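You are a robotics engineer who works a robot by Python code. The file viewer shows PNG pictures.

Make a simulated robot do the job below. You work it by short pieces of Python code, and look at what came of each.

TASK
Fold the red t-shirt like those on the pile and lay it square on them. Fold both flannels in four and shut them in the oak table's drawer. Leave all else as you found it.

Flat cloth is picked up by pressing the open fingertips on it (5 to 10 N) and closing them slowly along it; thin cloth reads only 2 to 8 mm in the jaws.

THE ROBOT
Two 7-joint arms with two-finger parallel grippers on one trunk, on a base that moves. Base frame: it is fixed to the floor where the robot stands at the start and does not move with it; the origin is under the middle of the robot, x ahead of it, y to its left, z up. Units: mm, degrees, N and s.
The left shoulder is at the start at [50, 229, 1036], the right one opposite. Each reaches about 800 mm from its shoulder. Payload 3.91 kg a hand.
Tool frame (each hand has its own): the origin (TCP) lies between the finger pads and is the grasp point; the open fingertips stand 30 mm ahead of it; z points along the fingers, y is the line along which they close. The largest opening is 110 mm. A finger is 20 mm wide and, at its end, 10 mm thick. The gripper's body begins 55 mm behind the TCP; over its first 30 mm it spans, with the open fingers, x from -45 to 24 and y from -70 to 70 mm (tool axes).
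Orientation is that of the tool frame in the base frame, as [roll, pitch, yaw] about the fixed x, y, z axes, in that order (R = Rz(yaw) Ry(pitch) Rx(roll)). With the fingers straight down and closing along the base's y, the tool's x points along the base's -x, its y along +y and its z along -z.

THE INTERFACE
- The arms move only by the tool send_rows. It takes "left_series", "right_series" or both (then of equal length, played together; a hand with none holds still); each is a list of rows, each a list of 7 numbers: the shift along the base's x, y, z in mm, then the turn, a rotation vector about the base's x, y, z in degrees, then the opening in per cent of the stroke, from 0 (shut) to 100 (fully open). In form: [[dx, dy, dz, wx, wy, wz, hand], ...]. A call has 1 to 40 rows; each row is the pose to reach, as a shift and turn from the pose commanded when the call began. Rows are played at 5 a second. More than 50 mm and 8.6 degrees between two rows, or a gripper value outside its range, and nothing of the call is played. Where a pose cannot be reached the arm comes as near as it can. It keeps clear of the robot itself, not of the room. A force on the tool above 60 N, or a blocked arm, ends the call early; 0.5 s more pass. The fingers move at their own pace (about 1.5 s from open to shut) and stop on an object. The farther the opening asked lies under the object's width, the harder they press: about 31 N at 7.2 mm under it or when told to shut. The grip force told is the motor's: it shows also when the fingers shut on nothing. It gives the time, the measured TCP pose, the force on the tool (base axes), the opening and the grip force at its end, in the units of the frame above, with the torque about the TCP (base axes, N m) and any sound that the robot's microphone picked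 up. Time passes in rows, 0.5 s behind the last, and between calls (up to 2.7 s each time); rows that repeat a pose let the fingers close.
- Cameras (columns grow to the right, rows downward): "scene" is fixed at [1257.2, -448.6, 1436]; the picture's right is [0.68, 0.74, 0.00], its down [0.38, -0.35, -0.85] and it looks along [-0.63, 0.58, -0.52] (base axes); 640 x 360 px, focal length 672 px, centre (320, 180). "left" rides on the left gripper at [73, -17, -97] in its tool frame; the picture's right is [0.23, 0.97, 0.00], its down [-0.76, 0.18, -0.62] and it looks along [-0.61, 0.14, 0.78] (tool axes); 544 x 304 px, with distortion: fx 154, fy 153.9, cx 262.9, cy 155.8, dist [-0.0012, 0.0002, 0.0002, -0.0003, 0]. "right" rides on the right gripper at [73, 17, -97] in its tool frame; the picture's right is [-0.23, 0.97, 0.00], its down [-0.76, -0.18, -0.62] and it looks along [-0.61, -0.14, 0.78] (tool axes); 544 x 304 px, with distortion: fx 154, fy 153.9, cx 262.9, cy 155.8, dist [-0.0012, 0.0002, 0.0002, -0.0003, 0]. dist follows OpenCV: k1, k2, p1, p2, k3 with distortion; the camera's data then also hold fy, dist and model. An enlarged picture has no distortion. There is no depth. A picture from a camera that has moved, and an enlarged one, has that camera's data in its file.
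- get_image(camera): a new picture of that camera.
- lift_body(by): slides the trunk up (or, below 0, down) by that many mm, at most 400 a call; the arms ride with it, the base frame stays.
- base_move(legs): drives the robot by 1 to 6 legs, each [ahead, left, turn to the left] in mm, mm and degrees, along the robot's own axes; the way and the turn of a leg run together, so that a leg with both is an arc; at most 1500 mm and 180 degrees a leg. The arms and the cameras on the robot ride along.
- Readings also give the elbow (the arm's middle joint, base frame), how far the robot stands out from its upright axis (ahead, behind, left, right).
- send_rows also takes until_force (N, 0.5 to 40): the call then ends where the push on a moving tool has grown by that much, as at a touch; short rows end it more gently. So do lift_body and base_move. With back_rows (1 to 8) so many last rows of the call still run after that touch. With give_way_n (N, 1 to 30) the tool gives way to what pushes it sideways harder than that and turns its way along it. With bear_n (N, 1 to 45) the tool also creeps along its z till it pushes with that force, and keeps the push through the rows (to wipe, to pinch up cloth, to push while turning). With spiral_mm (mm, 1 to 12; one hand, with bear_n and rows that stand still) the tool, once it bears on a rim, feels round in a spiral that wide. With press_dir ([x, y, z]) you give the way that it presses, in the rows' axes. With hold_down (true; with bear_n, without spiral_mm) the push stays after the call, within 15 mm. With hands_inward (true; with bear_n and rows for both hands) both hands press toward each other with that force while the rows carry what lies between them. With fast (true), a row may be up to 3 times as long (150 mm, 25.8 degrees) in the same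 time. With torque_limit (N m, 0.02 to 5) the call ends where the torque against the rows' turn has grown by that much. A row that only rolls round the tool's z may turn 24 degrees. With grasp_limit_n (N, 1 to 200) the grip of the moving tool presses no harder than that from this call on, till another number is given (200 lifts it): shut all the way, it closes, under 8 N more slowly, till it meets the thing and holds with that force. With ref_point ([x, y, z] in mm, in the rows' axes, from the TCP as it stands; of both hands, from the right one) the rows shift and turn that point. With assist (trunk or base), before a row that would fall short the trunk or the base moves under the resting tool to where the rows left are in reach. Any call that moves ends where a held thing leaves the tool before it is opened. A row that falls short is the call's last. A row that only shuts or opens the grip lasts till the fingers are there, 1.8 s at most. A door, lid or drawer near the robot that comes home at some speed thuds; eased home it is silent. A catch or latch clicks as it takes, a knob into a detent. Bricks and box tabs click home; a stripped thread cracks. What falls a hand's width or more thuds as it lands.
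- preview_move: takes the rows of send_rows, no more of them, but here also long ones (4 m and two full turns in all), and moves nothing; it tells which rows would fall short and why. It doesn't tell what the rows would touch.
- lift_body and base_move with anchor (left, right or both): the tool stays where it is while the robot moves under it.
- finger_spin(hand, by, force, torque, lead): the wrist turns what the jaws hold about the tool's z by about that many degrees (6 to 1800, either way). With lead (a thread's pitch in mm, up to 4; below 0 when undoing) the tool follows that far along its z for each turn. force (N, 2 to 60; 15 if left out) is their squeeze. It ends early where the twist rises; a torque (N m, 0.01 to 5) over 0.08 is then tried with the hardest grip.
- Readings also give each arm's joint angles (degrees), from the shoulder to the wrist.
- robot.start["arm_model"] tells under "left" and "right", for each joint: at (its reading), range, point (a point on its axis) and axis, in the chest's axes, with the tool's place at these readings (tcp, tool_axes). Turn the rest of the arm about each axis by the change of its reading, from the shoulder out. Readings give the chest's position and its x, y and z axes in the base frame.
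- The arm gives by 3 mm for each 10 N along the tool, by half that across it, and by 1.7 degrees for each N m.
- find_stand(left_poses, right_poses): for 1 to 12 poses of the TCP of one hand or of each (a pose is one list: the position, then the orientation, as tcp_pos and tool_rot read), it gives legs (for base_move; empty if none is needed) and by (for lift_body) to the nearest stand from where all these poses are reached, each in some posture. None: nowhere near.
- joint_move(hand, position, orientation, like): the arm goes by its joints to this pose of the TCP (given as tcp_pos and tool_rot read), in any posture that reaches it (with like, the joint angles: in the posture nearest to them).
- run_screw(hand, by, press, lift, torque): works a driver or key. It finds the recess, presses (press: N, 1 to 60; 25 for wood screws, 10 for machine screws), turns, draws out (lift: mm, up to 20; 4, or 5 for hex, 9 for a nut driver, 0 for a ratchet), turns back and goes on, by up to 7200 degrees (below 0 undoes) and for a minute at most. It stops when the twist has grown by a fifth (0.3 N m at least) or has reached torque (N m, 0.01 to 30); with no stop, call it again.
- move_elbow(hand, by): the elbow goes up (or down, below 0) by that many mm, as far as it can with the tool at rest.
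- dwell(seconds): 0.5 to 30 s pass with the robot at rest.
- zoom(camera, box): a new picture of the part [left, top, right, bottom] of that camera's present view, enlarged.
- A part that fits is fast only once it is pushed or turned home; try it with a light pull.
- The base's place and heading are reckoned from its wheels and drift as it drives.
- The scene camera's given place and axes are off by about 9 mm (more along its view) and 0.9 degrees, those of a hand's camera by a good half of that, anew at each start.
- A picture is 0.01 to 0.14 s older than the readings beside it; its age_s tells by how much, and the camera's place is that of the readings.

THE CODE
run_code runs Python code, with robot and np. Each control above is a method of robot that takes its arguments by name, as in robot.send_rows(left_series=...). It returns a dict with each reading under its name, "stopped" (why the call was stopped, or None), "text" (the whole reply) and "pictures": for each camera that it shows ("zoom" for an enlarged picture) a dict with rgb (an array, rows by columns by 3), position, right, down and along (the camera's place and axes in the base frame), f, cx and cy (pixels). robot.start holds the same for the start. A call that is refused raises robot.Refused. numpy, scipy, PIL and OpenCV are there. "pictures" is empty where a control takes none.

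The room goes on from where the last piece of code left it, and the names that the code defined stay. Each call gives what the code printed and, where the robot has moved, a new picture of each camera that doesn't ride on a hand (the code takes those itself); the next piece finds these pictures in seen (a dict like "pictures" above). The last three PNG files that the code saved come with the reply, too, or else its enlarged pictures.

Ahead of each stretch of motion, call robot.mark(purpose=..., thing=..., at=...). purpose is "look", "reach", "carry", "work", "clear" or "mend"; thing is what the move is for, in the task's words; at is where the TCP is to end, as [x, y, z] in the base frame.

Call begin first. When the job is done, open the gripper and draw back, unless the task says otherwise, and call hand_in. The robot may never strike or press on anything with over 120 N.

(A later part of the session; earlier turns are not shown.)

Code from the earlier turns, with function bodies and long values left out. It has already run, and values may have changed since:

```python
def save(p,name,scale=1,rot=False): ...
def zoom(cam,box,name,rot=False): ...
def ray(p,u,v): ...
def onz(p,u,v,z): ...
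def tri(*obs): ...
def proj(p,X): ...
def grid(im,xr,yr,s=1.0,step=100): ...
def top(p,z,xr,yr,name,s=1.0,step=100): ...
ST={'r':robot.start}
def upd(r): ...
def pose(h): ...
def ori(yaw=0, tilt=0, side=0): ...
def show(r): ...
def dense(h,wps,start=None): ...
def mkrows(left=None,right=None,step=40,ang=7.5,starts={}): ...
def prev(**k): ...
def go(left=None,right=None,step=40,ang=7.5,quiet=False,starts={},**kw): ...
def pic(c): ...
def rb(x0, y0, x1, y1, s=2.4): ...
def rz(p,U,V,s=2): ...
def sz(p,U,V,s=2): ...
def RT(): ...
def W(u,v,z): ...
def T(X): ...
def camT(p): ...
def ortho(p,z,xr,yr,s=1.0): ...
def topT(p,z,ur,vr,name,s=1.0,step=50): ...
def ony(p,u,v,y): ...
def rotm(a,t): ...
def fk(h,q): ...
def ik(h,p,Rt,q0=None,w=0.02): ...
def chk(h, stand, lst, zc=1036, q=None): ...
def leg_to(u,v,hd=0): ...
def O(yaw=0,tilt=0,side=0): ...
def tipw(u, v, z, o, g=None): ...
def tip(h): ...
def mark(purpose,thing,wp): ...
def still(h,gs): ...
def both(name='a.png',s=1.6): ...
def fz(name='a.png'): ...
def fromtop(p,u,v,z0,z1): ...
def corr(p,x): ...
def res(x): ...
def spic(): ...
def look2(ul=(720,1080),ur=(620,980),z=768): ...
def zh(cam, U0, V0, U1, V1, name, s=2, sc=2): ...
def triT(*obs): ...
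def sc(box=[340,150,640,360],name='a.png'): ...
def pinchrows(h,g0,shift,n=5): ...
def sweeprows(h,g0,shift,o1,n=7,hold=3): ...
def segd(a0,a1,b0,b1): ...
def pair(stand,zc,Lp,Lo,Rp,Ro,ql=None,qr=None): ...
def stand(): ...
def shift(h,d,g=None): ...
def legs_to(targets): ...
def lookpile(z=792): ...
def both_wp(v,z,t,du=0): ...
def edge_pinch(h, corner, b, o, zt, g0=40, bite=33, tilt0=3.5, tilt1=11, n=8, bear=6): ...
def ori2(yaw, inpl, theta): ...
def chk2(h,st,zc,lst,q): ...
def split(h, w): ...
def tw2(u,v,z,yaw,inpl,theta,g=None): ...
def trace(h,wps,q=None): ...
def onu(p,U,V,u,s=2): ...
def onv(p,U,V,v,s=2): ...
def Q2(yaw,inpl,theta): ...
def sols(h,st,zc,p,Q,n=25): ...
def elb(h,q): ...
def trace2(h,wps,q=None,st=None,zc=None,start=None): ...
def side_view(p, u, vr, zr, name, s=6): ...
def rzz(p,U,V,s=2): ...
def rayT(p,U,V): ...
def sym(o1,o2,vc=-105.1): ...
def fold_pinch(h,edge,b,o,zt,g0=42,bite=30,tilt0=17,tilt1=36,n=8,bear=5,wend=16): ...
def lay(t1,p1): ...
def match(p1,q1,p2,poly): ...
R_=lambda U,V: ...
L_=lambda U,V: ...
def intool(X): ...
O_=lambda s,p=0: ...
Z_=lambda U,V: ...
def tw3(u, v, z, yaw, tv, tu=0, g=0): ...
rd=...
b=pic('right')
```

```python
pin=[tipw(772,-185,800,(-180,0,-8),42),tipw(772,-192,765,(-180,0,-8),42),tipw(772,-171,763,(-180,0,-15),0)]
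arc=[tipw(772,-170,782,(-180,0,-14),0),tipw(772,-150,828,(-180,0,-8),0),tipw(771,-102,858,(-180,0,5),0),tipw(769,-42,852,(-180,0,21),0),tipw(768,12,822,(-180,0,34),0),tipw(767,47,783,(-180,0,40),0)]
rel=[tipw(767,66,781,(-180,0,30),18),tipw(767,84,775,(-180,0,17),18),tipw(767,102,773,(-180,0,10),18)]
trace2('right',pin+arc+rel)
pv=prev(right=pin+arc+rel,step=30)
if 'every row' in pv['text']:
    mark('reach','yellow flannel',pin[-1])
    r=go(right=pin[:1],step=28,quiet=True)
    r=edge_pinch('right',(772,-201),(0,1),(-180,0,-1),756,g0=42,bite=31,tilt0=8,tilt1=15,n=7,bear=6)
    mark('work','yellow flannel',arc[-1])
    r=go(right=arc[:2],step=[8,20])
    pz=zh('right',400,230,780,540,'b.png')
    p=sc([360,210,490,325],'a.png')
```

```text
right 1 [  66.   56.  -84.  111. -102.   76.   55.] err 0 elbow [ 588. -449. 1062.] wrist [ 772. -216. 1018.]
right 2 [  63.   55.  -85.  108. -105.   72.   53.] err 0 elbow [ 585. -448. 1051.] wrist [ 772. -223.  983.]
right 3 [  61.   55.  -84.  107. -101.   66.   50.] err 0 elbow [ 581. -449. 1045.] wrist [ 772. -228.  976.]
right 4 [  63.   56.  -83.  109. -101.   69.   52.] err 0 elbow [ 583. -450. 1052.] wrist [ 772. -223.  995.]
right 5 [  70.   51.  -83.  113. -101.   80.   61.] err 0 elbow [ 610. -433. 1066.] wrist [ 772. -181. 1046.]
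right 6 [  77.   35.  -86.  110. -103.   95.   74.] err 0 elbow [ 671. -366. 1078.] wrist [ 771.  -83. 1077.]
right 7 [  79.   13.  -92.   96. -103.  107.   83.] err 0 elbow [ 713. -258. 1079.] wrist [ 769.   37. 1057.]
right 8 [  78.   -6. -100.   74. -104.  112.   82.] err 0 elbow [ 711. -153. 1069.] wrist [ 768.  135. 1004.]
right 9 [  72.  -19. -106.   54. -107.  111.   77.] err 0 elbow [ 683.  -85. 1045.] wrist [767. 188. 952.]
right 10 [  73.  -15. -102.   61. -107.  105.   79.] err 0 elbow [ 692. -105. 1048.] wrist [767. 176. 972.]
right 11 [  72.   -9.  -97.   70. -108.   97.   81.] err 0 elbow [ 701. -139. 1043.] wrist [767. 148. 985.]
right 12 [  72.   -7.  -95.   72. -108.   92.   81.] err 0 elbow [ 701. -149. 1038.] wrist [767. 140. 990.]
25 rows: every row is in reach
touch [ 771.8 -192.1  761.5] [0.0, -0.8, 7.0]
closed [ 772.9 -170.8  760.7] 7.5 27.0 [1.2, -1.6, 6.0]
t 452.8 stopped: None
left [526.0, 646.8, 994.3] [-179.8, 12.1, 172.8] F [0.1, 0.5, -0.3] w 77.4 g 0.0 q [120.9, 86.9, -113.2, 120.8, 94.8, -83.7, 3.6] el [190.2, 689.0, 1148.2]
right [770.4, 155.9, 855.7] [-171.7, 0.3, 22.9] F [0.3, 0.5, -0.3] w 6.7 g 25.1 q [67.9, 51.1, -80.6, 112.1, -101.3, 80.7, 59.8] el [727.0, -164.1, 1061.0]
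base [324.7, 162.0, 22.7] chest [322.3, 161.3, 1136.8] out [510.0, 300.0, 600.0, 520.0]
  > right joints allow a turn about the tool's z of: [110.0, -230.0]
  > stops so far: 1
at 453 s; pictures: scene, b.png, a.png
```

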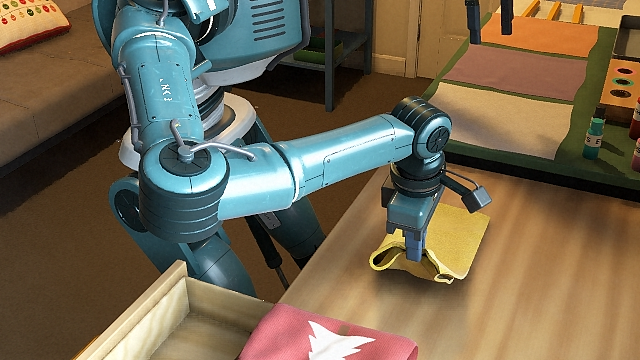

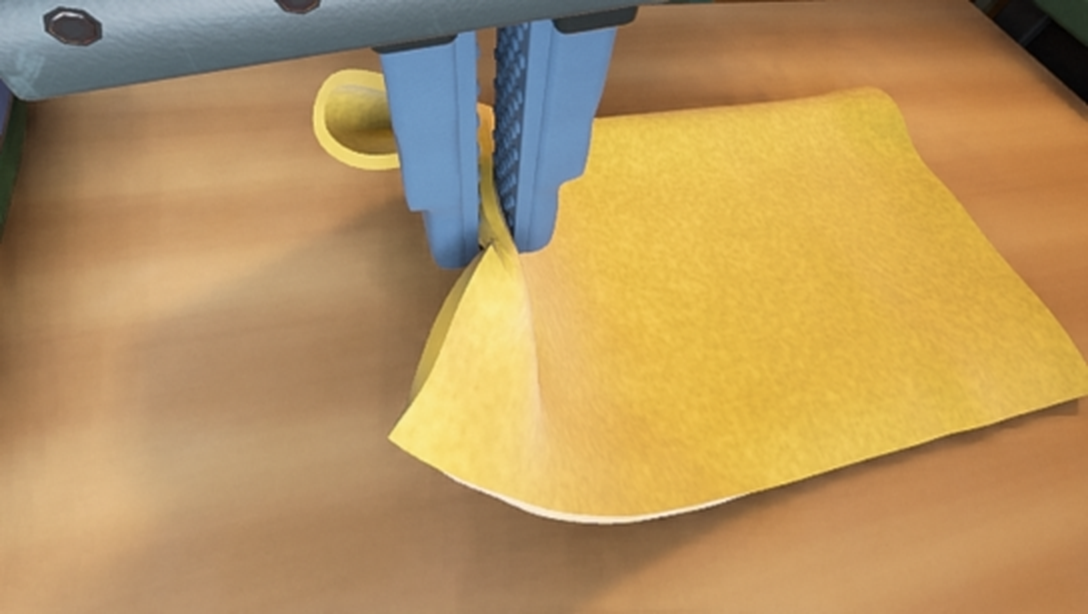

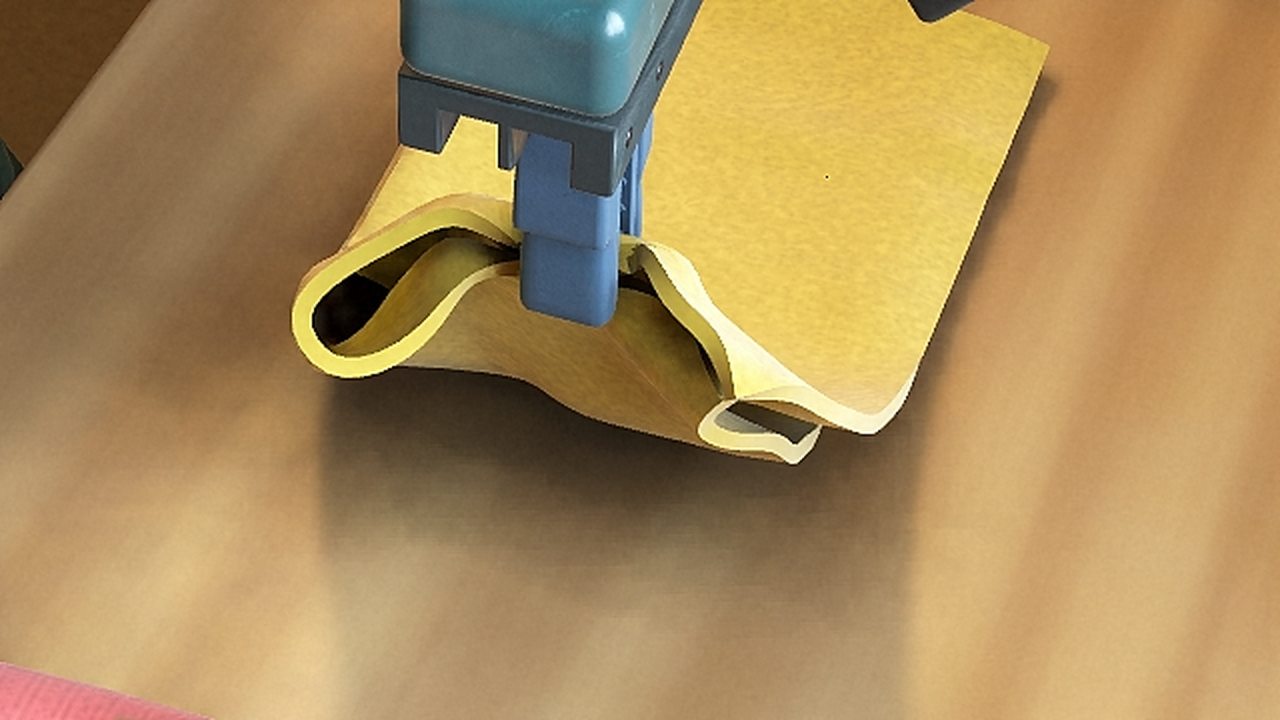

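```python
pv=prev(right=arc[2:],step=20)
if 'every row' in pv['text']:
    r=go(right=arc[2:],step=20)
    pz=zh('right',330,200,780,560,'b.png')
    p=sc([370,160,540,300],'a.png')
    pl=zh('left',780,280,1088,560,'c.png')
```

```text
15 rows: every row is in reach
t 456.3 stopped: None
left [526.1, 646.4, 994.6] [-179.8, 12.1, 172.8] F [0.4, 0.4, 0.0] w 77.4 g 0.1 q [120.9, 86.9, -113.1, 120.8, 94.8, -83.7, 3.6] el [190.2, 689.0, 1148.2]
right [682.3, 357.1, 805.1] [139.9, -0.1, 22.5] F [0.2, -0.7, 0.5] w 5.2 g 20.5 q [78.2, -21.2, -115.9, 53.6, -94.9, 105.4, 77.6] el [659.7, 196.0, 1069.9]
base [324.7, 161.9, 22.7] chest [322.5, 161.0, 1136.7] out [510.0, 300.0, 600.0, 300.0]
  > right joints allow a turn about the tool's z of: [90.0, -250.0]
  > stops so far: 1
at 456 s; pictures: scene, b.png, a.png, c.png
```

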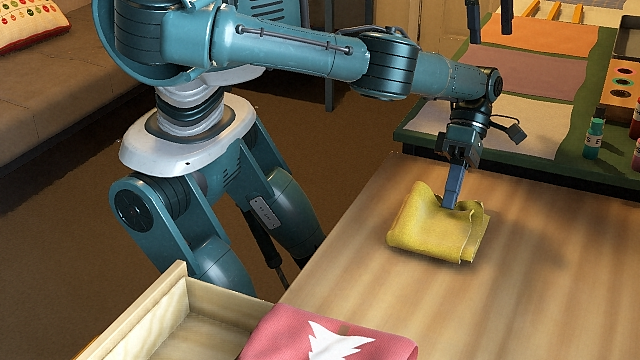

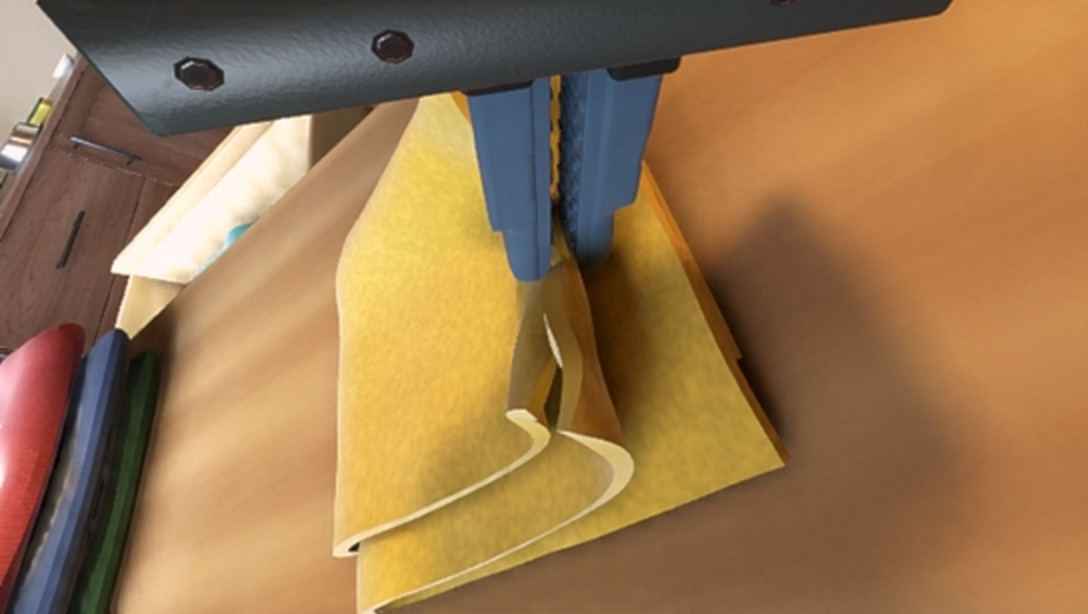

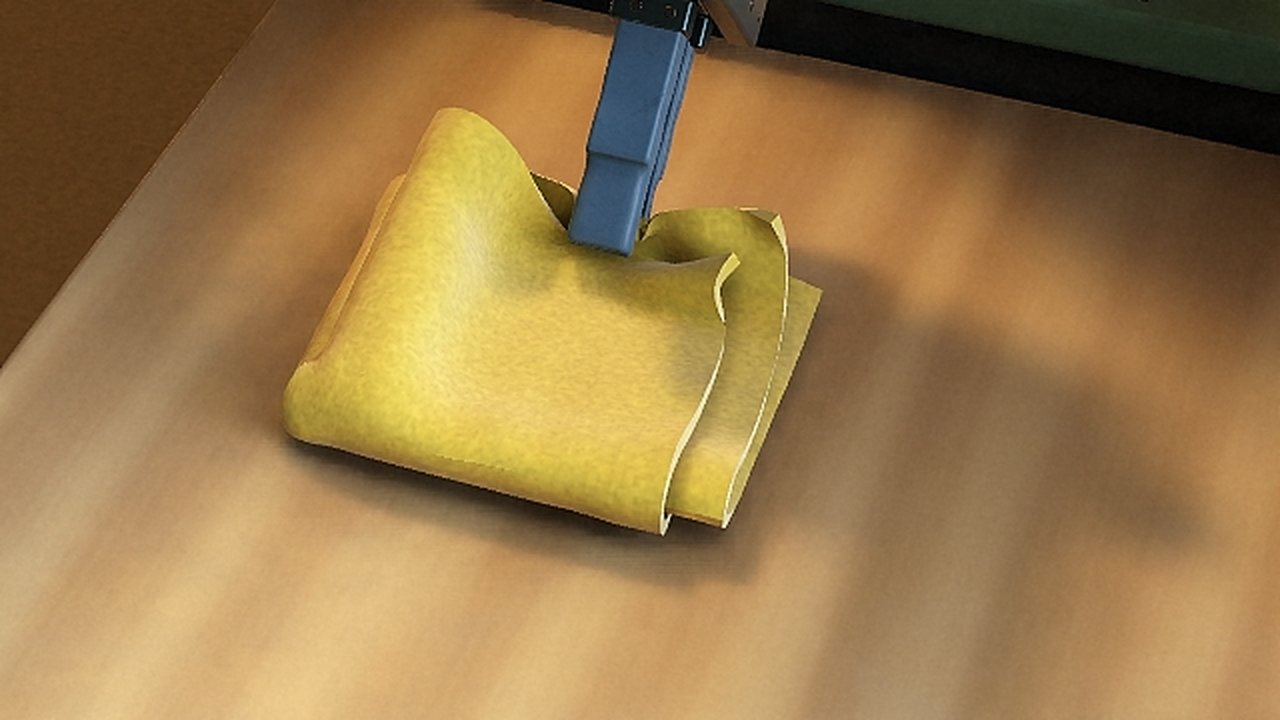

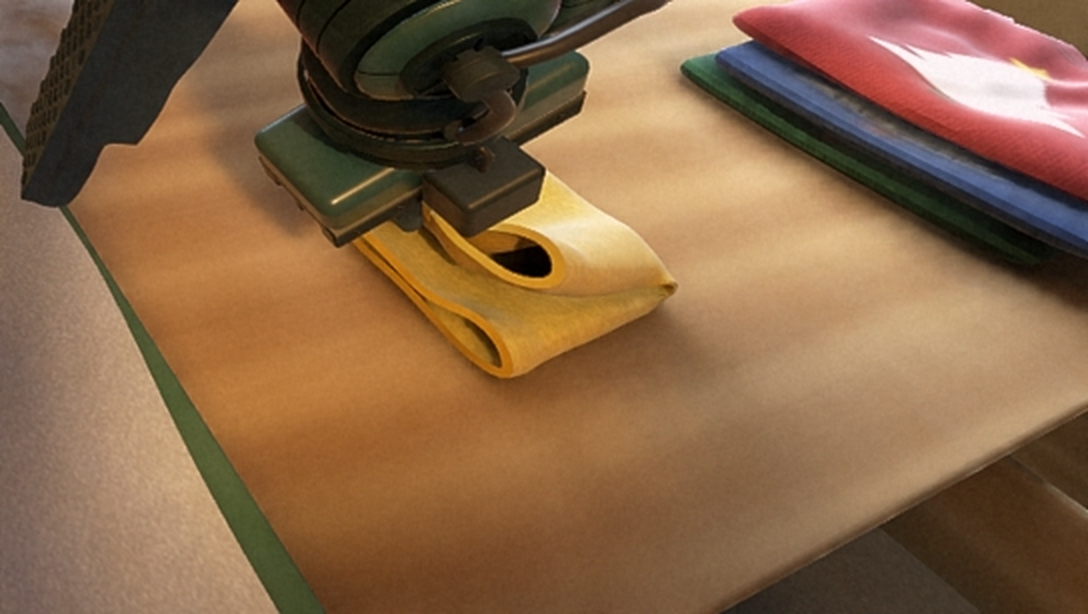

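```python
rel=[tipw(767,53,782,(-180,0,36),0),tipw(767,56,784,(-180,0,34),18),tipw(768,72,780,(-180,0,25),18),tipw(770,88,775,(-180,0,15),18),tipw(772,104,773,(-180,0,9),18),tipw(778,102,800,(-180,0,5),18),tipw(790,50,845,(-180,0,0),18)]
st=[6,3,8,8,8,20,28]
pv=prev(right=rel,step=st)
if 'every row' in pv['text']:
    mark('clear','yellow flannel',rel[-1])
    r=go(right=rel,step=st)
    pz=zh('right',300,260,780,608,'b.png')
    p=sc([370,160,540,300],'a.png')
    topT(pz,775,(660,870),(-100,110),'c.png',4)
```

```text
14 rows: every row is in reach
t 459.7 stopped: None
left [525.8, 646.8, 994.3] [-179.7, 12.1, 172.8] F [0.1, 0.4, 0.0] w 77.4 g 0.1 q [120.9, 86.9, -113.2, 120.8, 94.8, -83.7, 3.6] el [190.2, 689.0, 1148.2]
right [709.3, 350.5, 875.6] [-180.0, -0.3, 23.1] F [0.5, 0.5, -0.3] w 20.3 g 0.1 q [85.9, 10.3, -97.9, 89.6, -94.3, 81.2, 79.8] el [755.2, 57.0, 1112.0]
base [324.7, 162.0, 22.7] chest [322.2, 161.2, 1137.0] out [530.0, 300.0, 600.0, 320.0]
  > right joints allow a turn about the tool's z of: [90.0, -250.0]
  > stops so far: 1
at 460 s; pictures: scene, b.png, a.png, c.png
```

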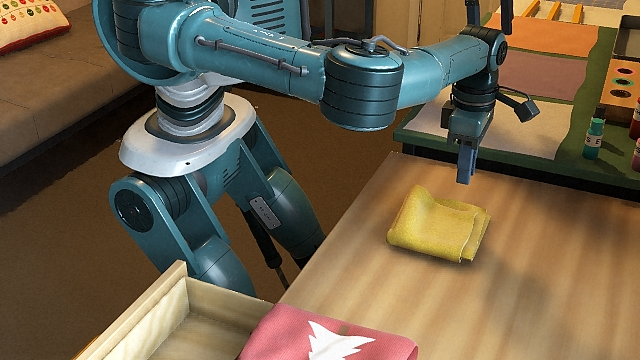

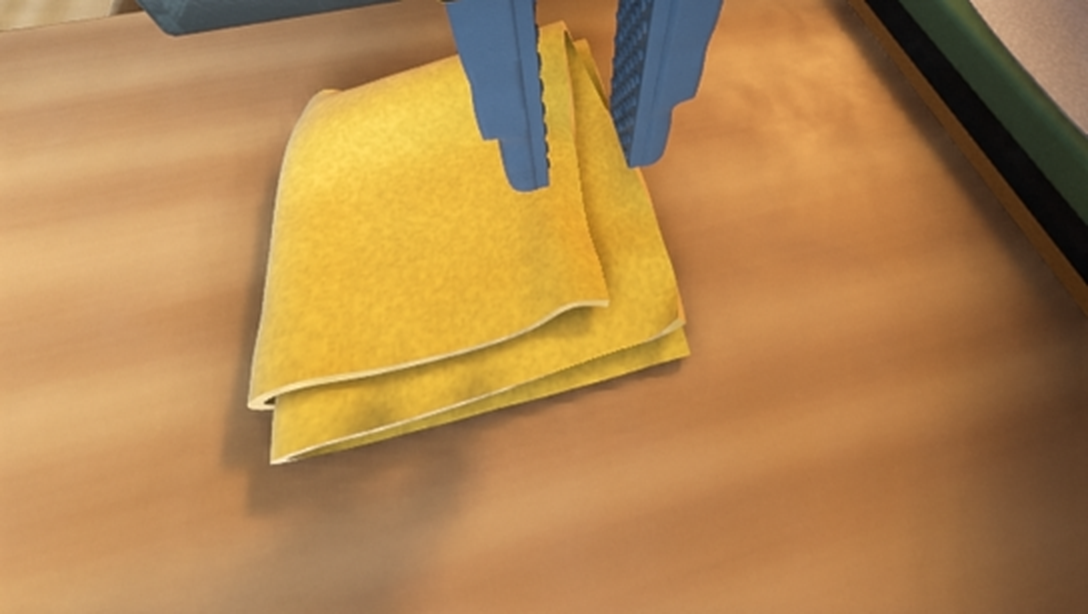

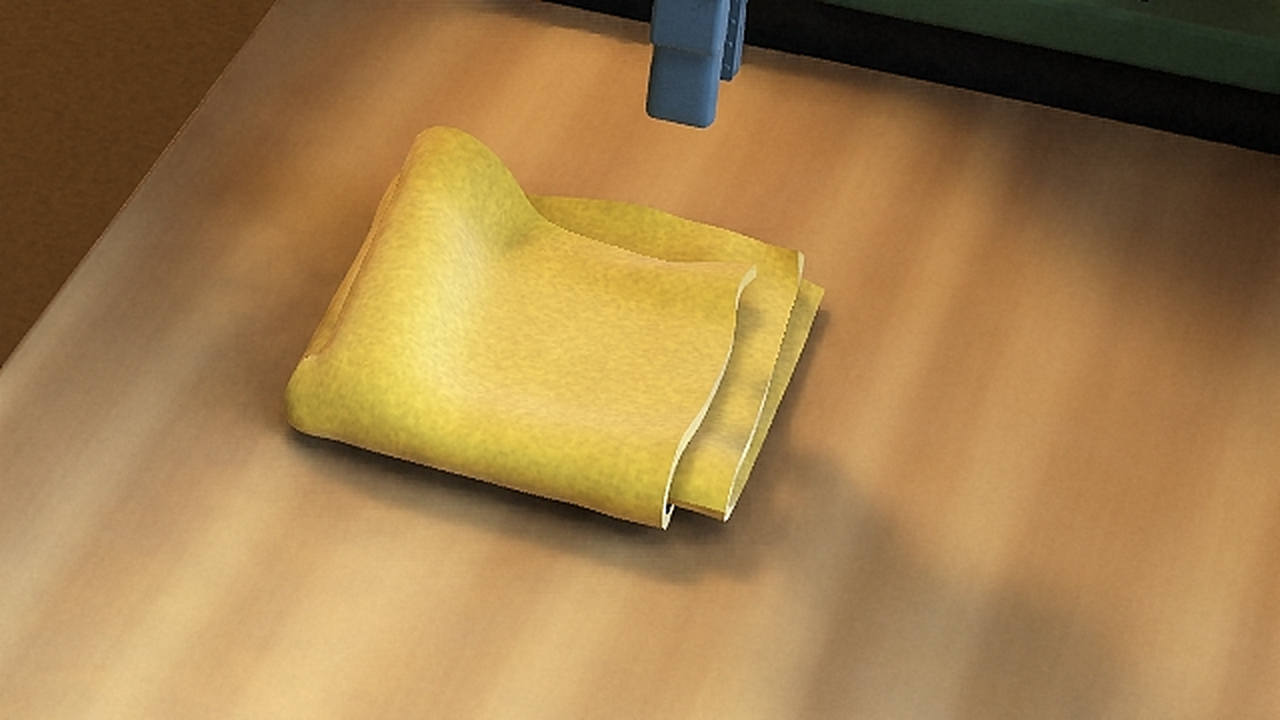

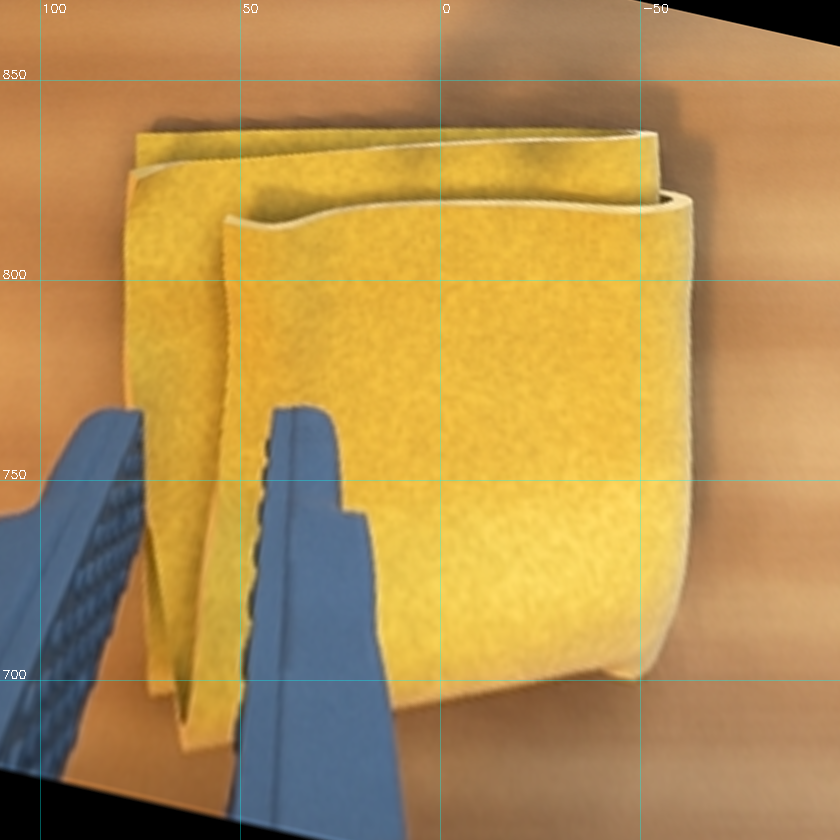

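```python
o=(-180,0,0)
mark('work','yellow flannel',tipw(712,20,773,o))
r=go(right=[tipw(740,30,835,o,35),tipw(712,20,808,o,46)],step=25,quiet=True)
r=go(right=[tipw(714,20,768,o,46)],step=6,until_force=4,quiet=True);print(tip('right'),r['right_ft_force'],r['stopped'])
rr=[tipw(718,14,805,o,46),tipw(745,-35,825,(-180,0,-10),44),tipw(762,-58,812,(-180,0,-19),42)]
mark('reach','yellow flannel',tipw(762,-42,768,(-180,0,-40)))
r=go(right=rr,step=25,quiet=True)
pz=zh('right',400,240,880,600,'b.png')
p=sc([370,160,540,300],'a.png')
topT(pz,773,(660,870),(-100,110),'c.png',4)
```

```text
[714.6  20.5 773.2] [0.3, -0.3, 3.1] stopped in row 7 (right hand): the force on the tool changed by as much as was asked; the commanded pose now lies on the row's line, as far along as the tool got
at 466 s; pictures: scene, b.png, a.png, c.png
```

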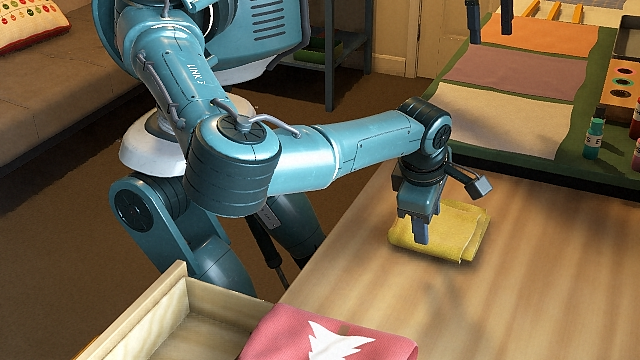

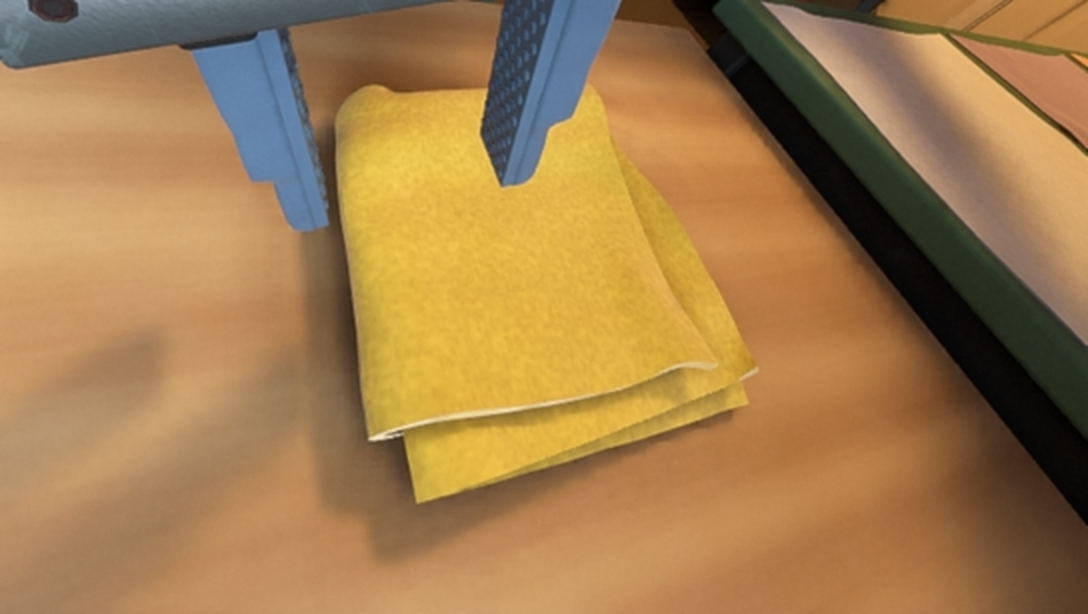

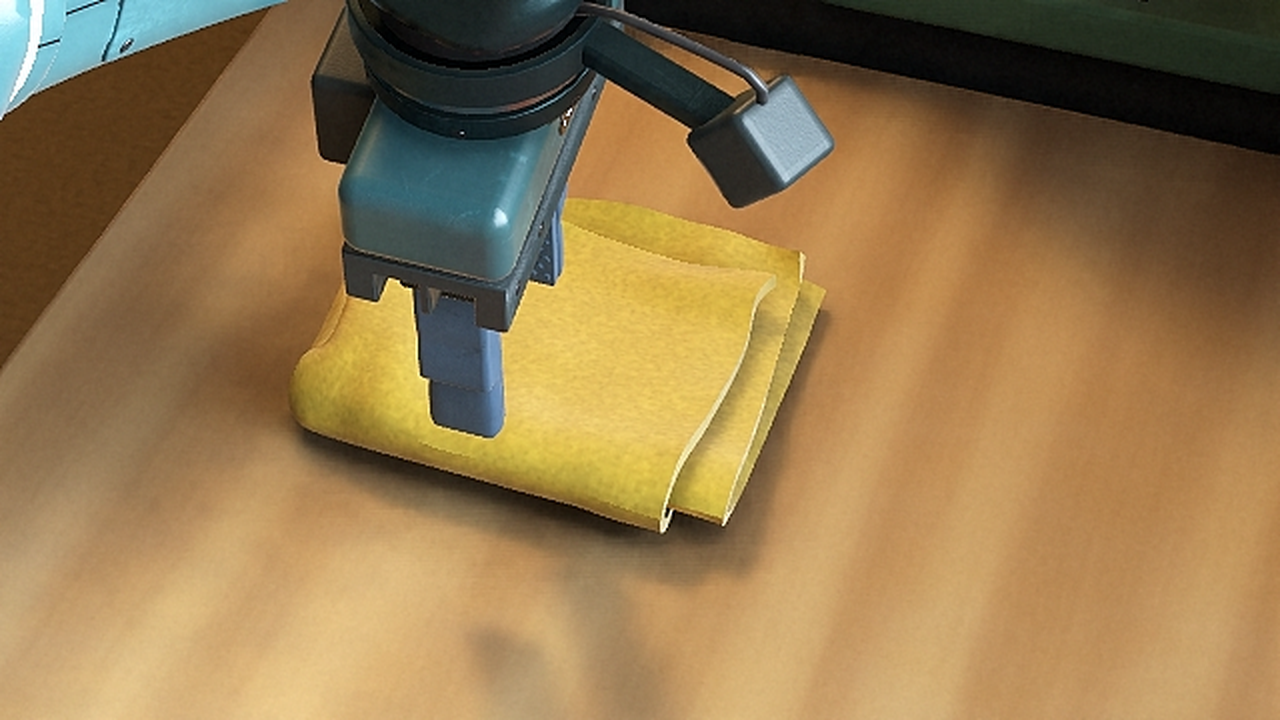

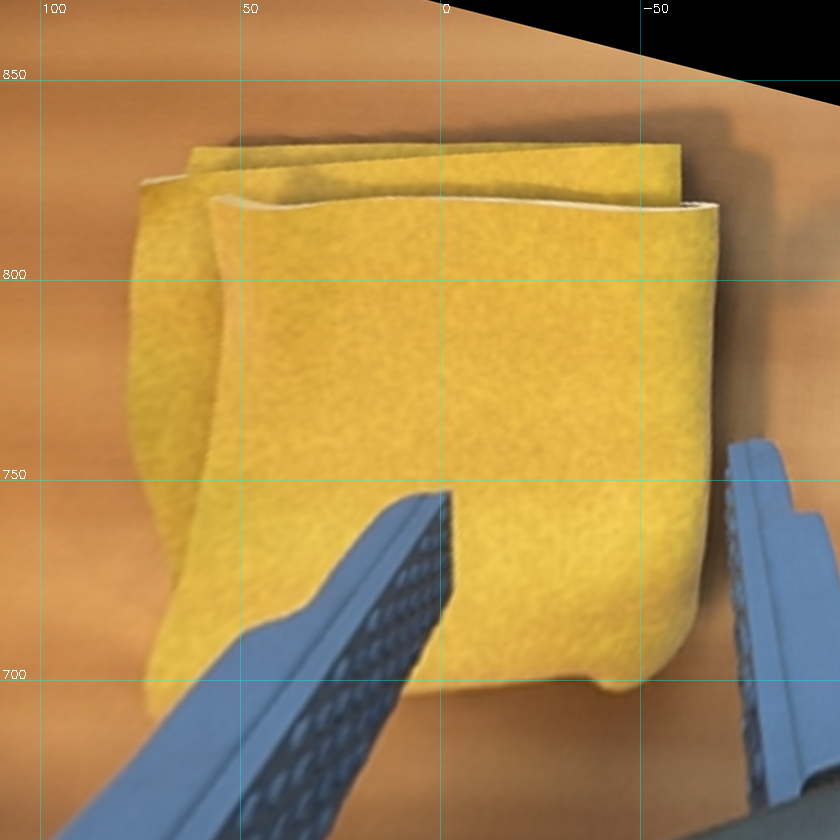

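```python
r=fold_pinch('right',(763,-68),(0,1),(-180,0,-1),751,g0=42,bite=32,tilt0=19,tilt1=43,n=8,bear=5,wend=13)
pz=zh('right',400,220,820,520,'b.png')
p=sc([370,160,540,300],'a.png')
```

```text
touch [762.2 -57.6 768.2] [-0.4, 0.1, 4.8]
closed [762.9 -41.3 766.3] 8.4 29.8 [0.9, -1.1, 3.7] None
at 470 s; pictures: scene, b.png, a.png
```

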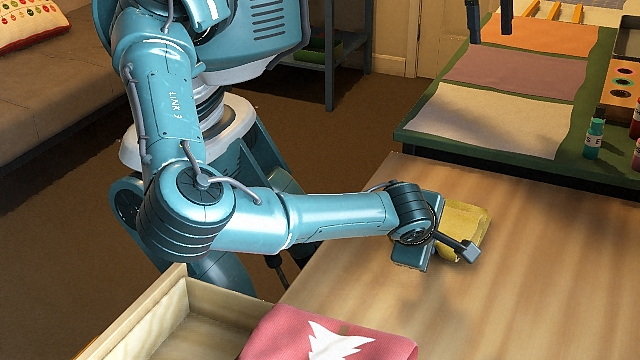

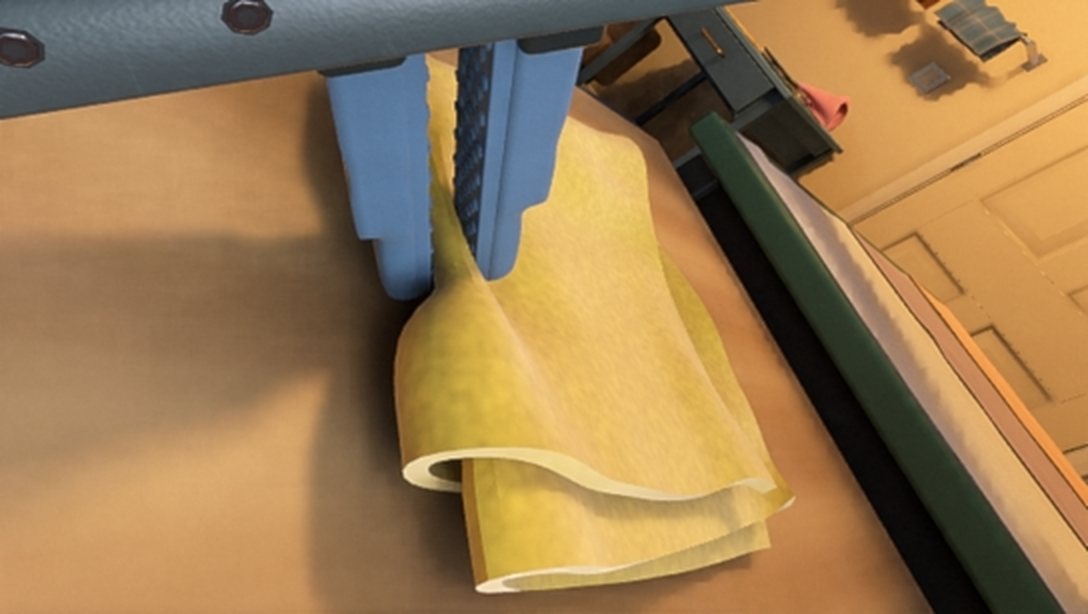

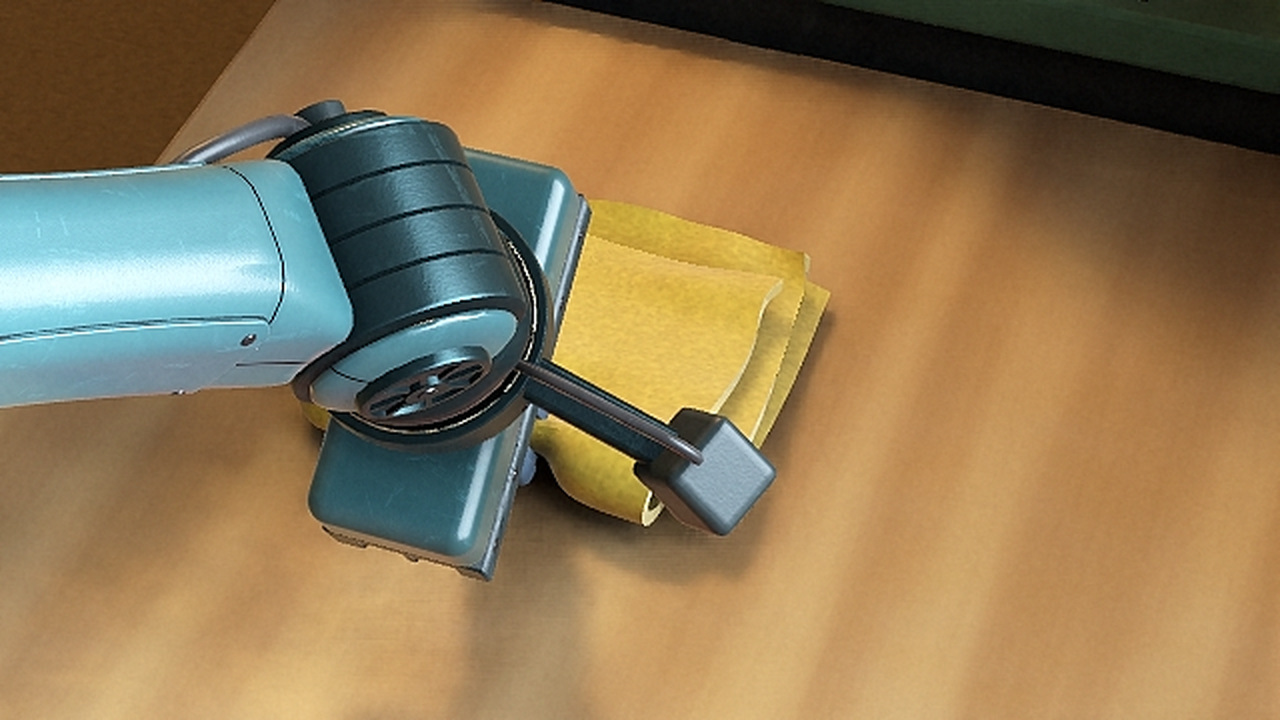

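```python
rr=[tipw(763,-40,785,(-180,0,-43),0),tipw(763,-20,835,(-180,0,-43),0),tipw(763,10,880,(-180,0,-43),0)]
mark('carry','yellow flannel',tipw(505,-365,658,(-180,0,-38)))
r=go(right=rr,step=[10,18,18])
pz=zh('right',380,220,820,608,'b.png')
p=sc([370,130,560,290],'a.png')
pl=zh('left',780,280,1088,560,'c.png')
```

```text
t 472.6 stopped: None
left [526.0, 646.7, 994.3] [-179.8, 12.1, 172.8] F [0.1, 0.5, -0.2] w 77.4 g 0.1 q [120.9, 86.9, -113.2, 120.8, 94.7, -83.6, 3.6] el [190.2, 689.0, 1148.2]
right [707.0, 285.2, 900.2] [-137.2, 0.0, 22.5] F [0.2, 0.1, -1.4] w 8.1 g 28.8 q [72.7, 45.2, -87.9, 112.9, -85.0, 46.4, 59.7] el [742.9, -133.2, 1068.9]
base [324.7, 162.0, 22.7] chest [322.0, 161.3, 1137.3] out [500.0, 300.0, 600.0, 500.0]
  > right joints allow a turn about the tool's z of: [110.0, -230.0]
  > stops so far: 1
at 473 s; pictures: scene, b.png, a.png, c.png
```

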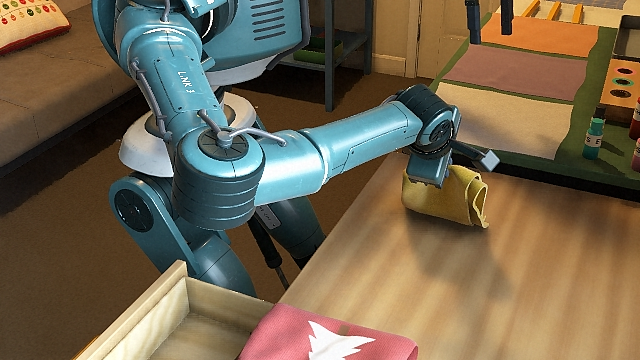

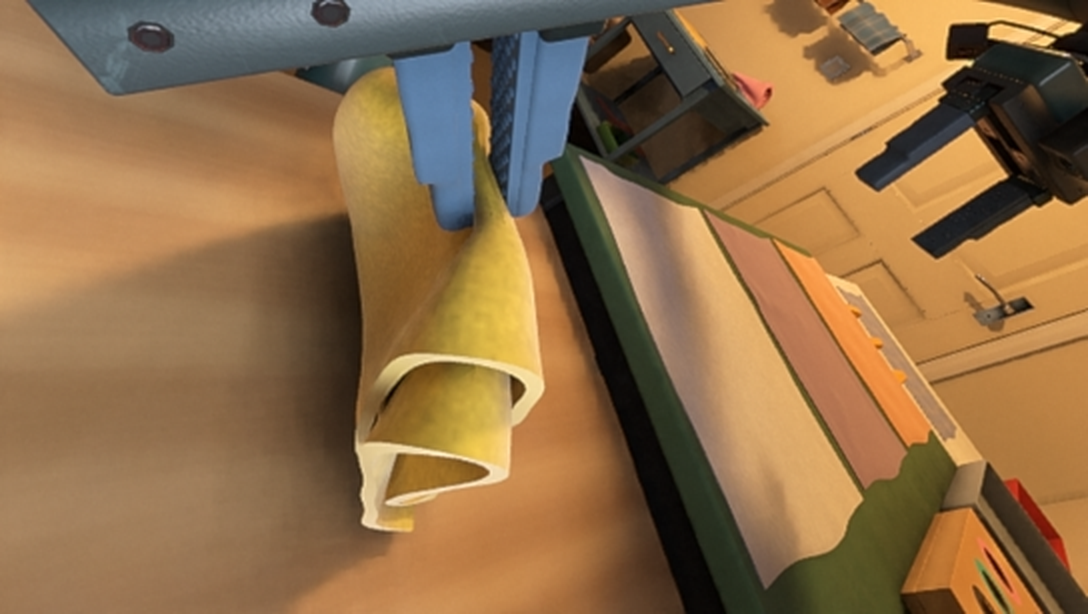

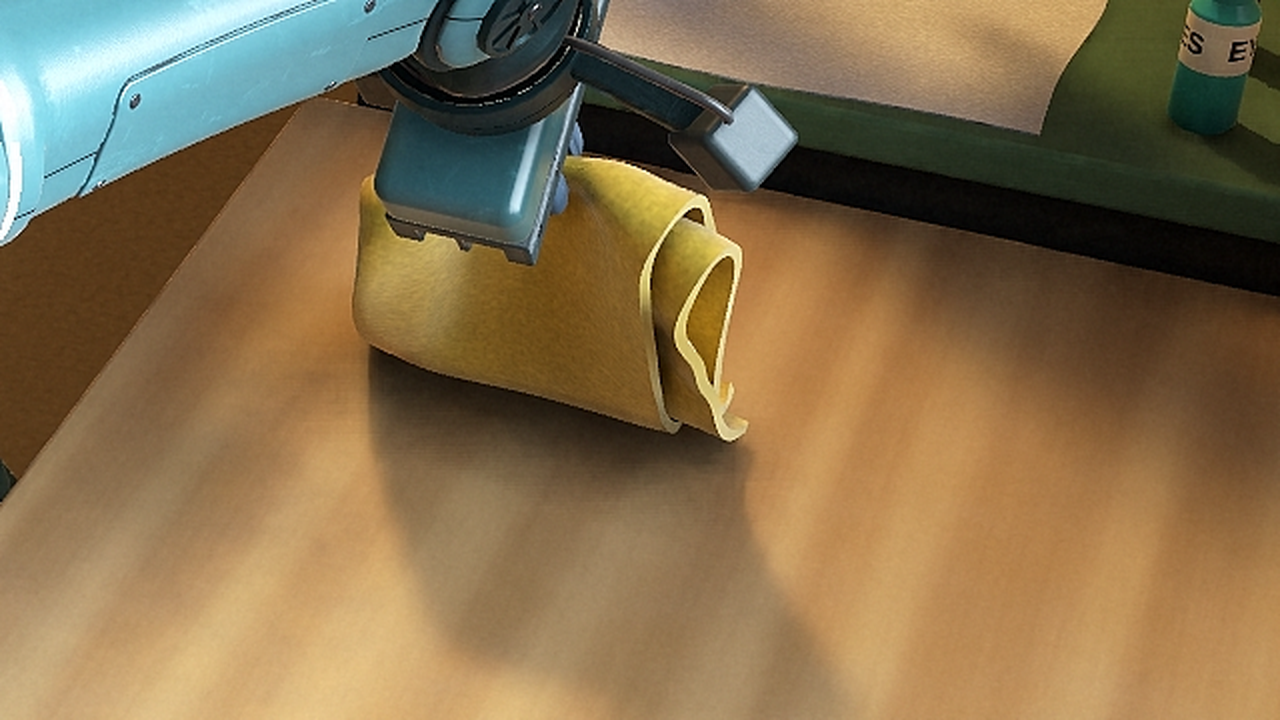

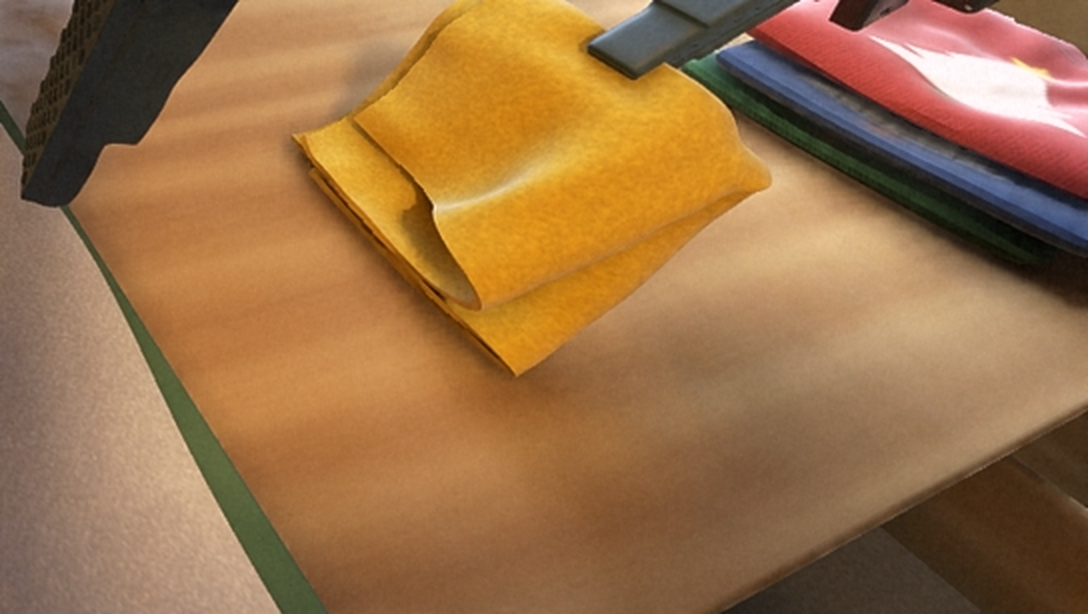

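```python
p=pic('scene'); save(p,'s.png',2,True)
p=pic('right'); save(p,'r.png',2,True)
```

```text
at 473 s; pictures: s.png, r.png
```

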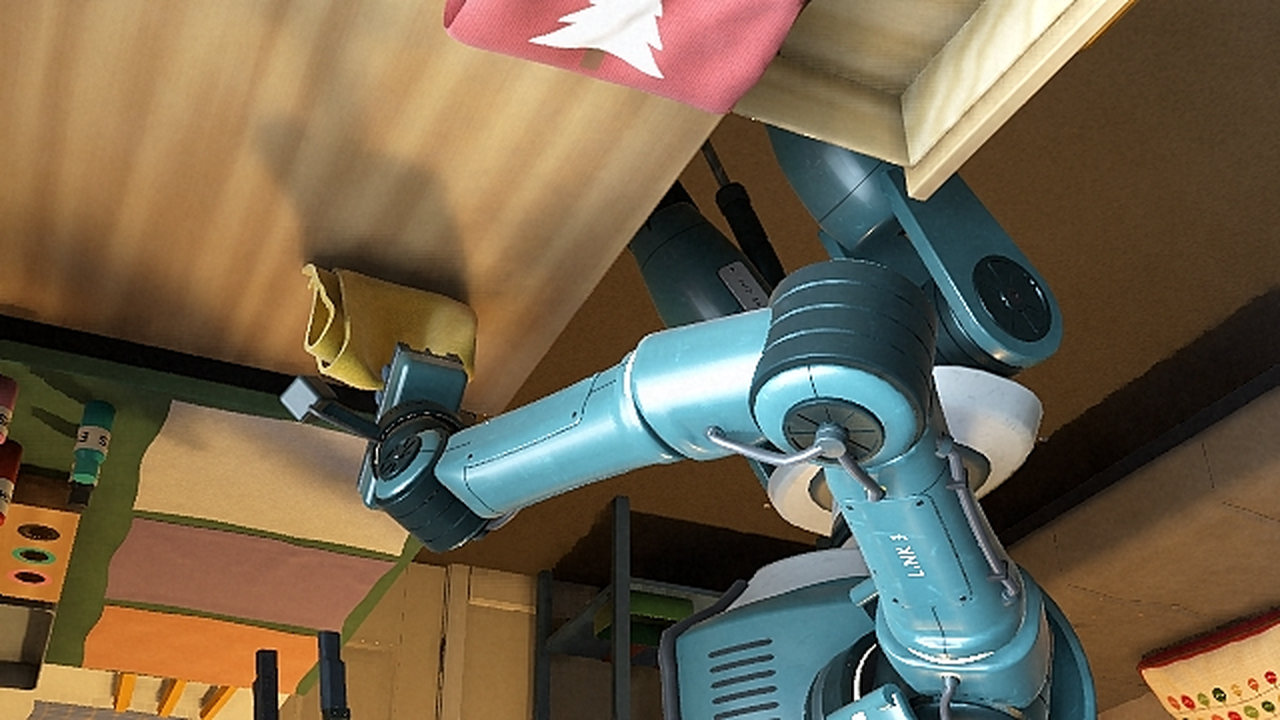

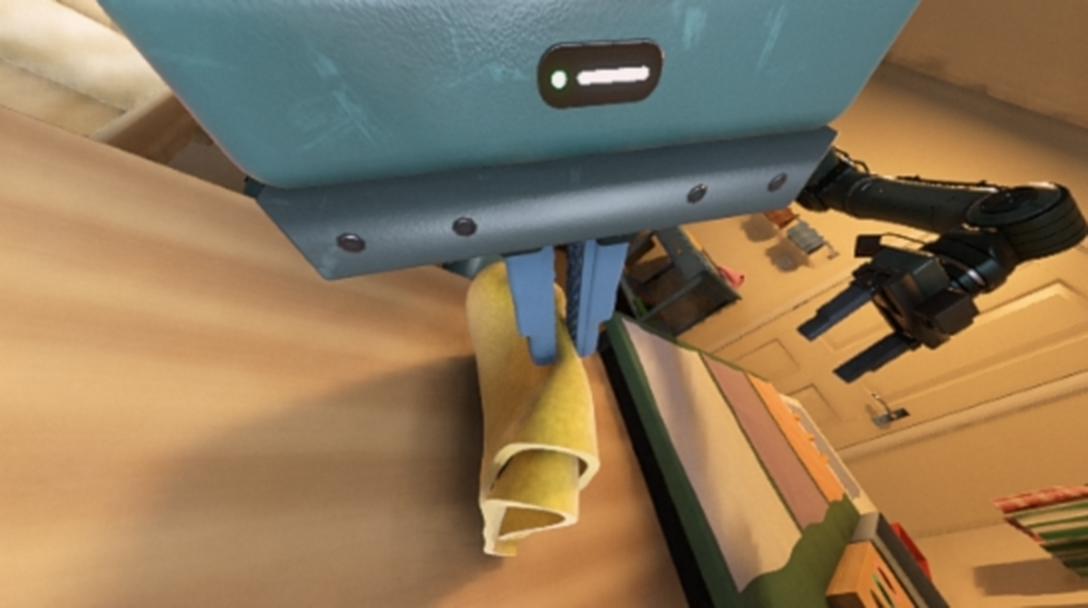

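```python
sc([380,140,510,240],'a.png')
zh('right',380,220,700,600,'b.png')
show(ST['r']); print(tip('right'))
wps=[tw3(763,10,925,-180,36,0),tw3(750,-70,975,-176,20,4),tw3(700,-200,995,-176,14,8),tw3(610,-290,990,-180,18,10),tw3(520,-330,940,-180,22,4),tw3(503,-300,850,-180,30,0),tw3(503,-270,795,-180,36,0)]
pv=prev(right=wps); trace2('right',wps)
```

```text
t 472.6 stopped: None
left [526.0, 646.7, 994.3] [-179.8, 12.1, 172.8] F [0.1, 0.5, -0.2] w 77.4 g 0.1 q [120.9, 86.9, -113.2, 120.8, 94.7, -83.6, 3.6] el [190.2, 689.0, 1148.2]
right [707.0, 285.2, 900.2] [-137.2, 0.0, 22.5] F [0.2, 0.1, -1.4] w 8.1 g 28.8 q [72.7, 45.2, -87.9, 112.9, -85.0, 46.4, 59.7] el [742.9, -133.2, 1068.9]
base [324.7, 162.0, 22.7] chest [322.0, 161.3, 1137.3] out [500.0, 300.0, 600.0, 500.0]
  > right joints allow a turn about the tool's z of: [110.0, -230.0]
  > stops so far: 1
[762.4  10.7 878.2]
21 rows: every row is in reach
right 1 [ 82.  42. -87. 115. -84.  56.  68.] err 0 elbow [ 652. -399. 1103.] wrist [ 763. -119. 1103.]
right 2 [ 94.  49. -86. 122. -82.  74.  68.] err 0 elbow [ 630. -425. 1155.] wrist [ 736. -145. 1181.]
right 3 [ 98.  76. -83. 135. -78.  83.  55.] err 0 elbow [ 507. -500. 1154.] wrist [ 670. -253. 1206.]
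right 4 [114. 110. -94. 141. -69.  91.  33.] err 8 elbow [ 333. -503. 1100.] wrist [ 582. -365. 1198.]
right 5 [ 129.  137. -105.  141.  -74.  112.   15.] err 13 elbow [ 249. -429.  997.] wrist [ 512. -425. 1143.]
right 6 [ 118.  144. -124.  140.  -87.   95.    5.] err 10 elbow [ 204. -400. 1016.] wrist [ 503. -410. 1041.]
right 7 [ 118.  144. -140.  135.  -92.   85.   -1.] err 0 elbow [ 205. -398. 1010.] wrist [ 503. -399.  973.]
at 473 s; pictures: scene, a.png, b.png
```

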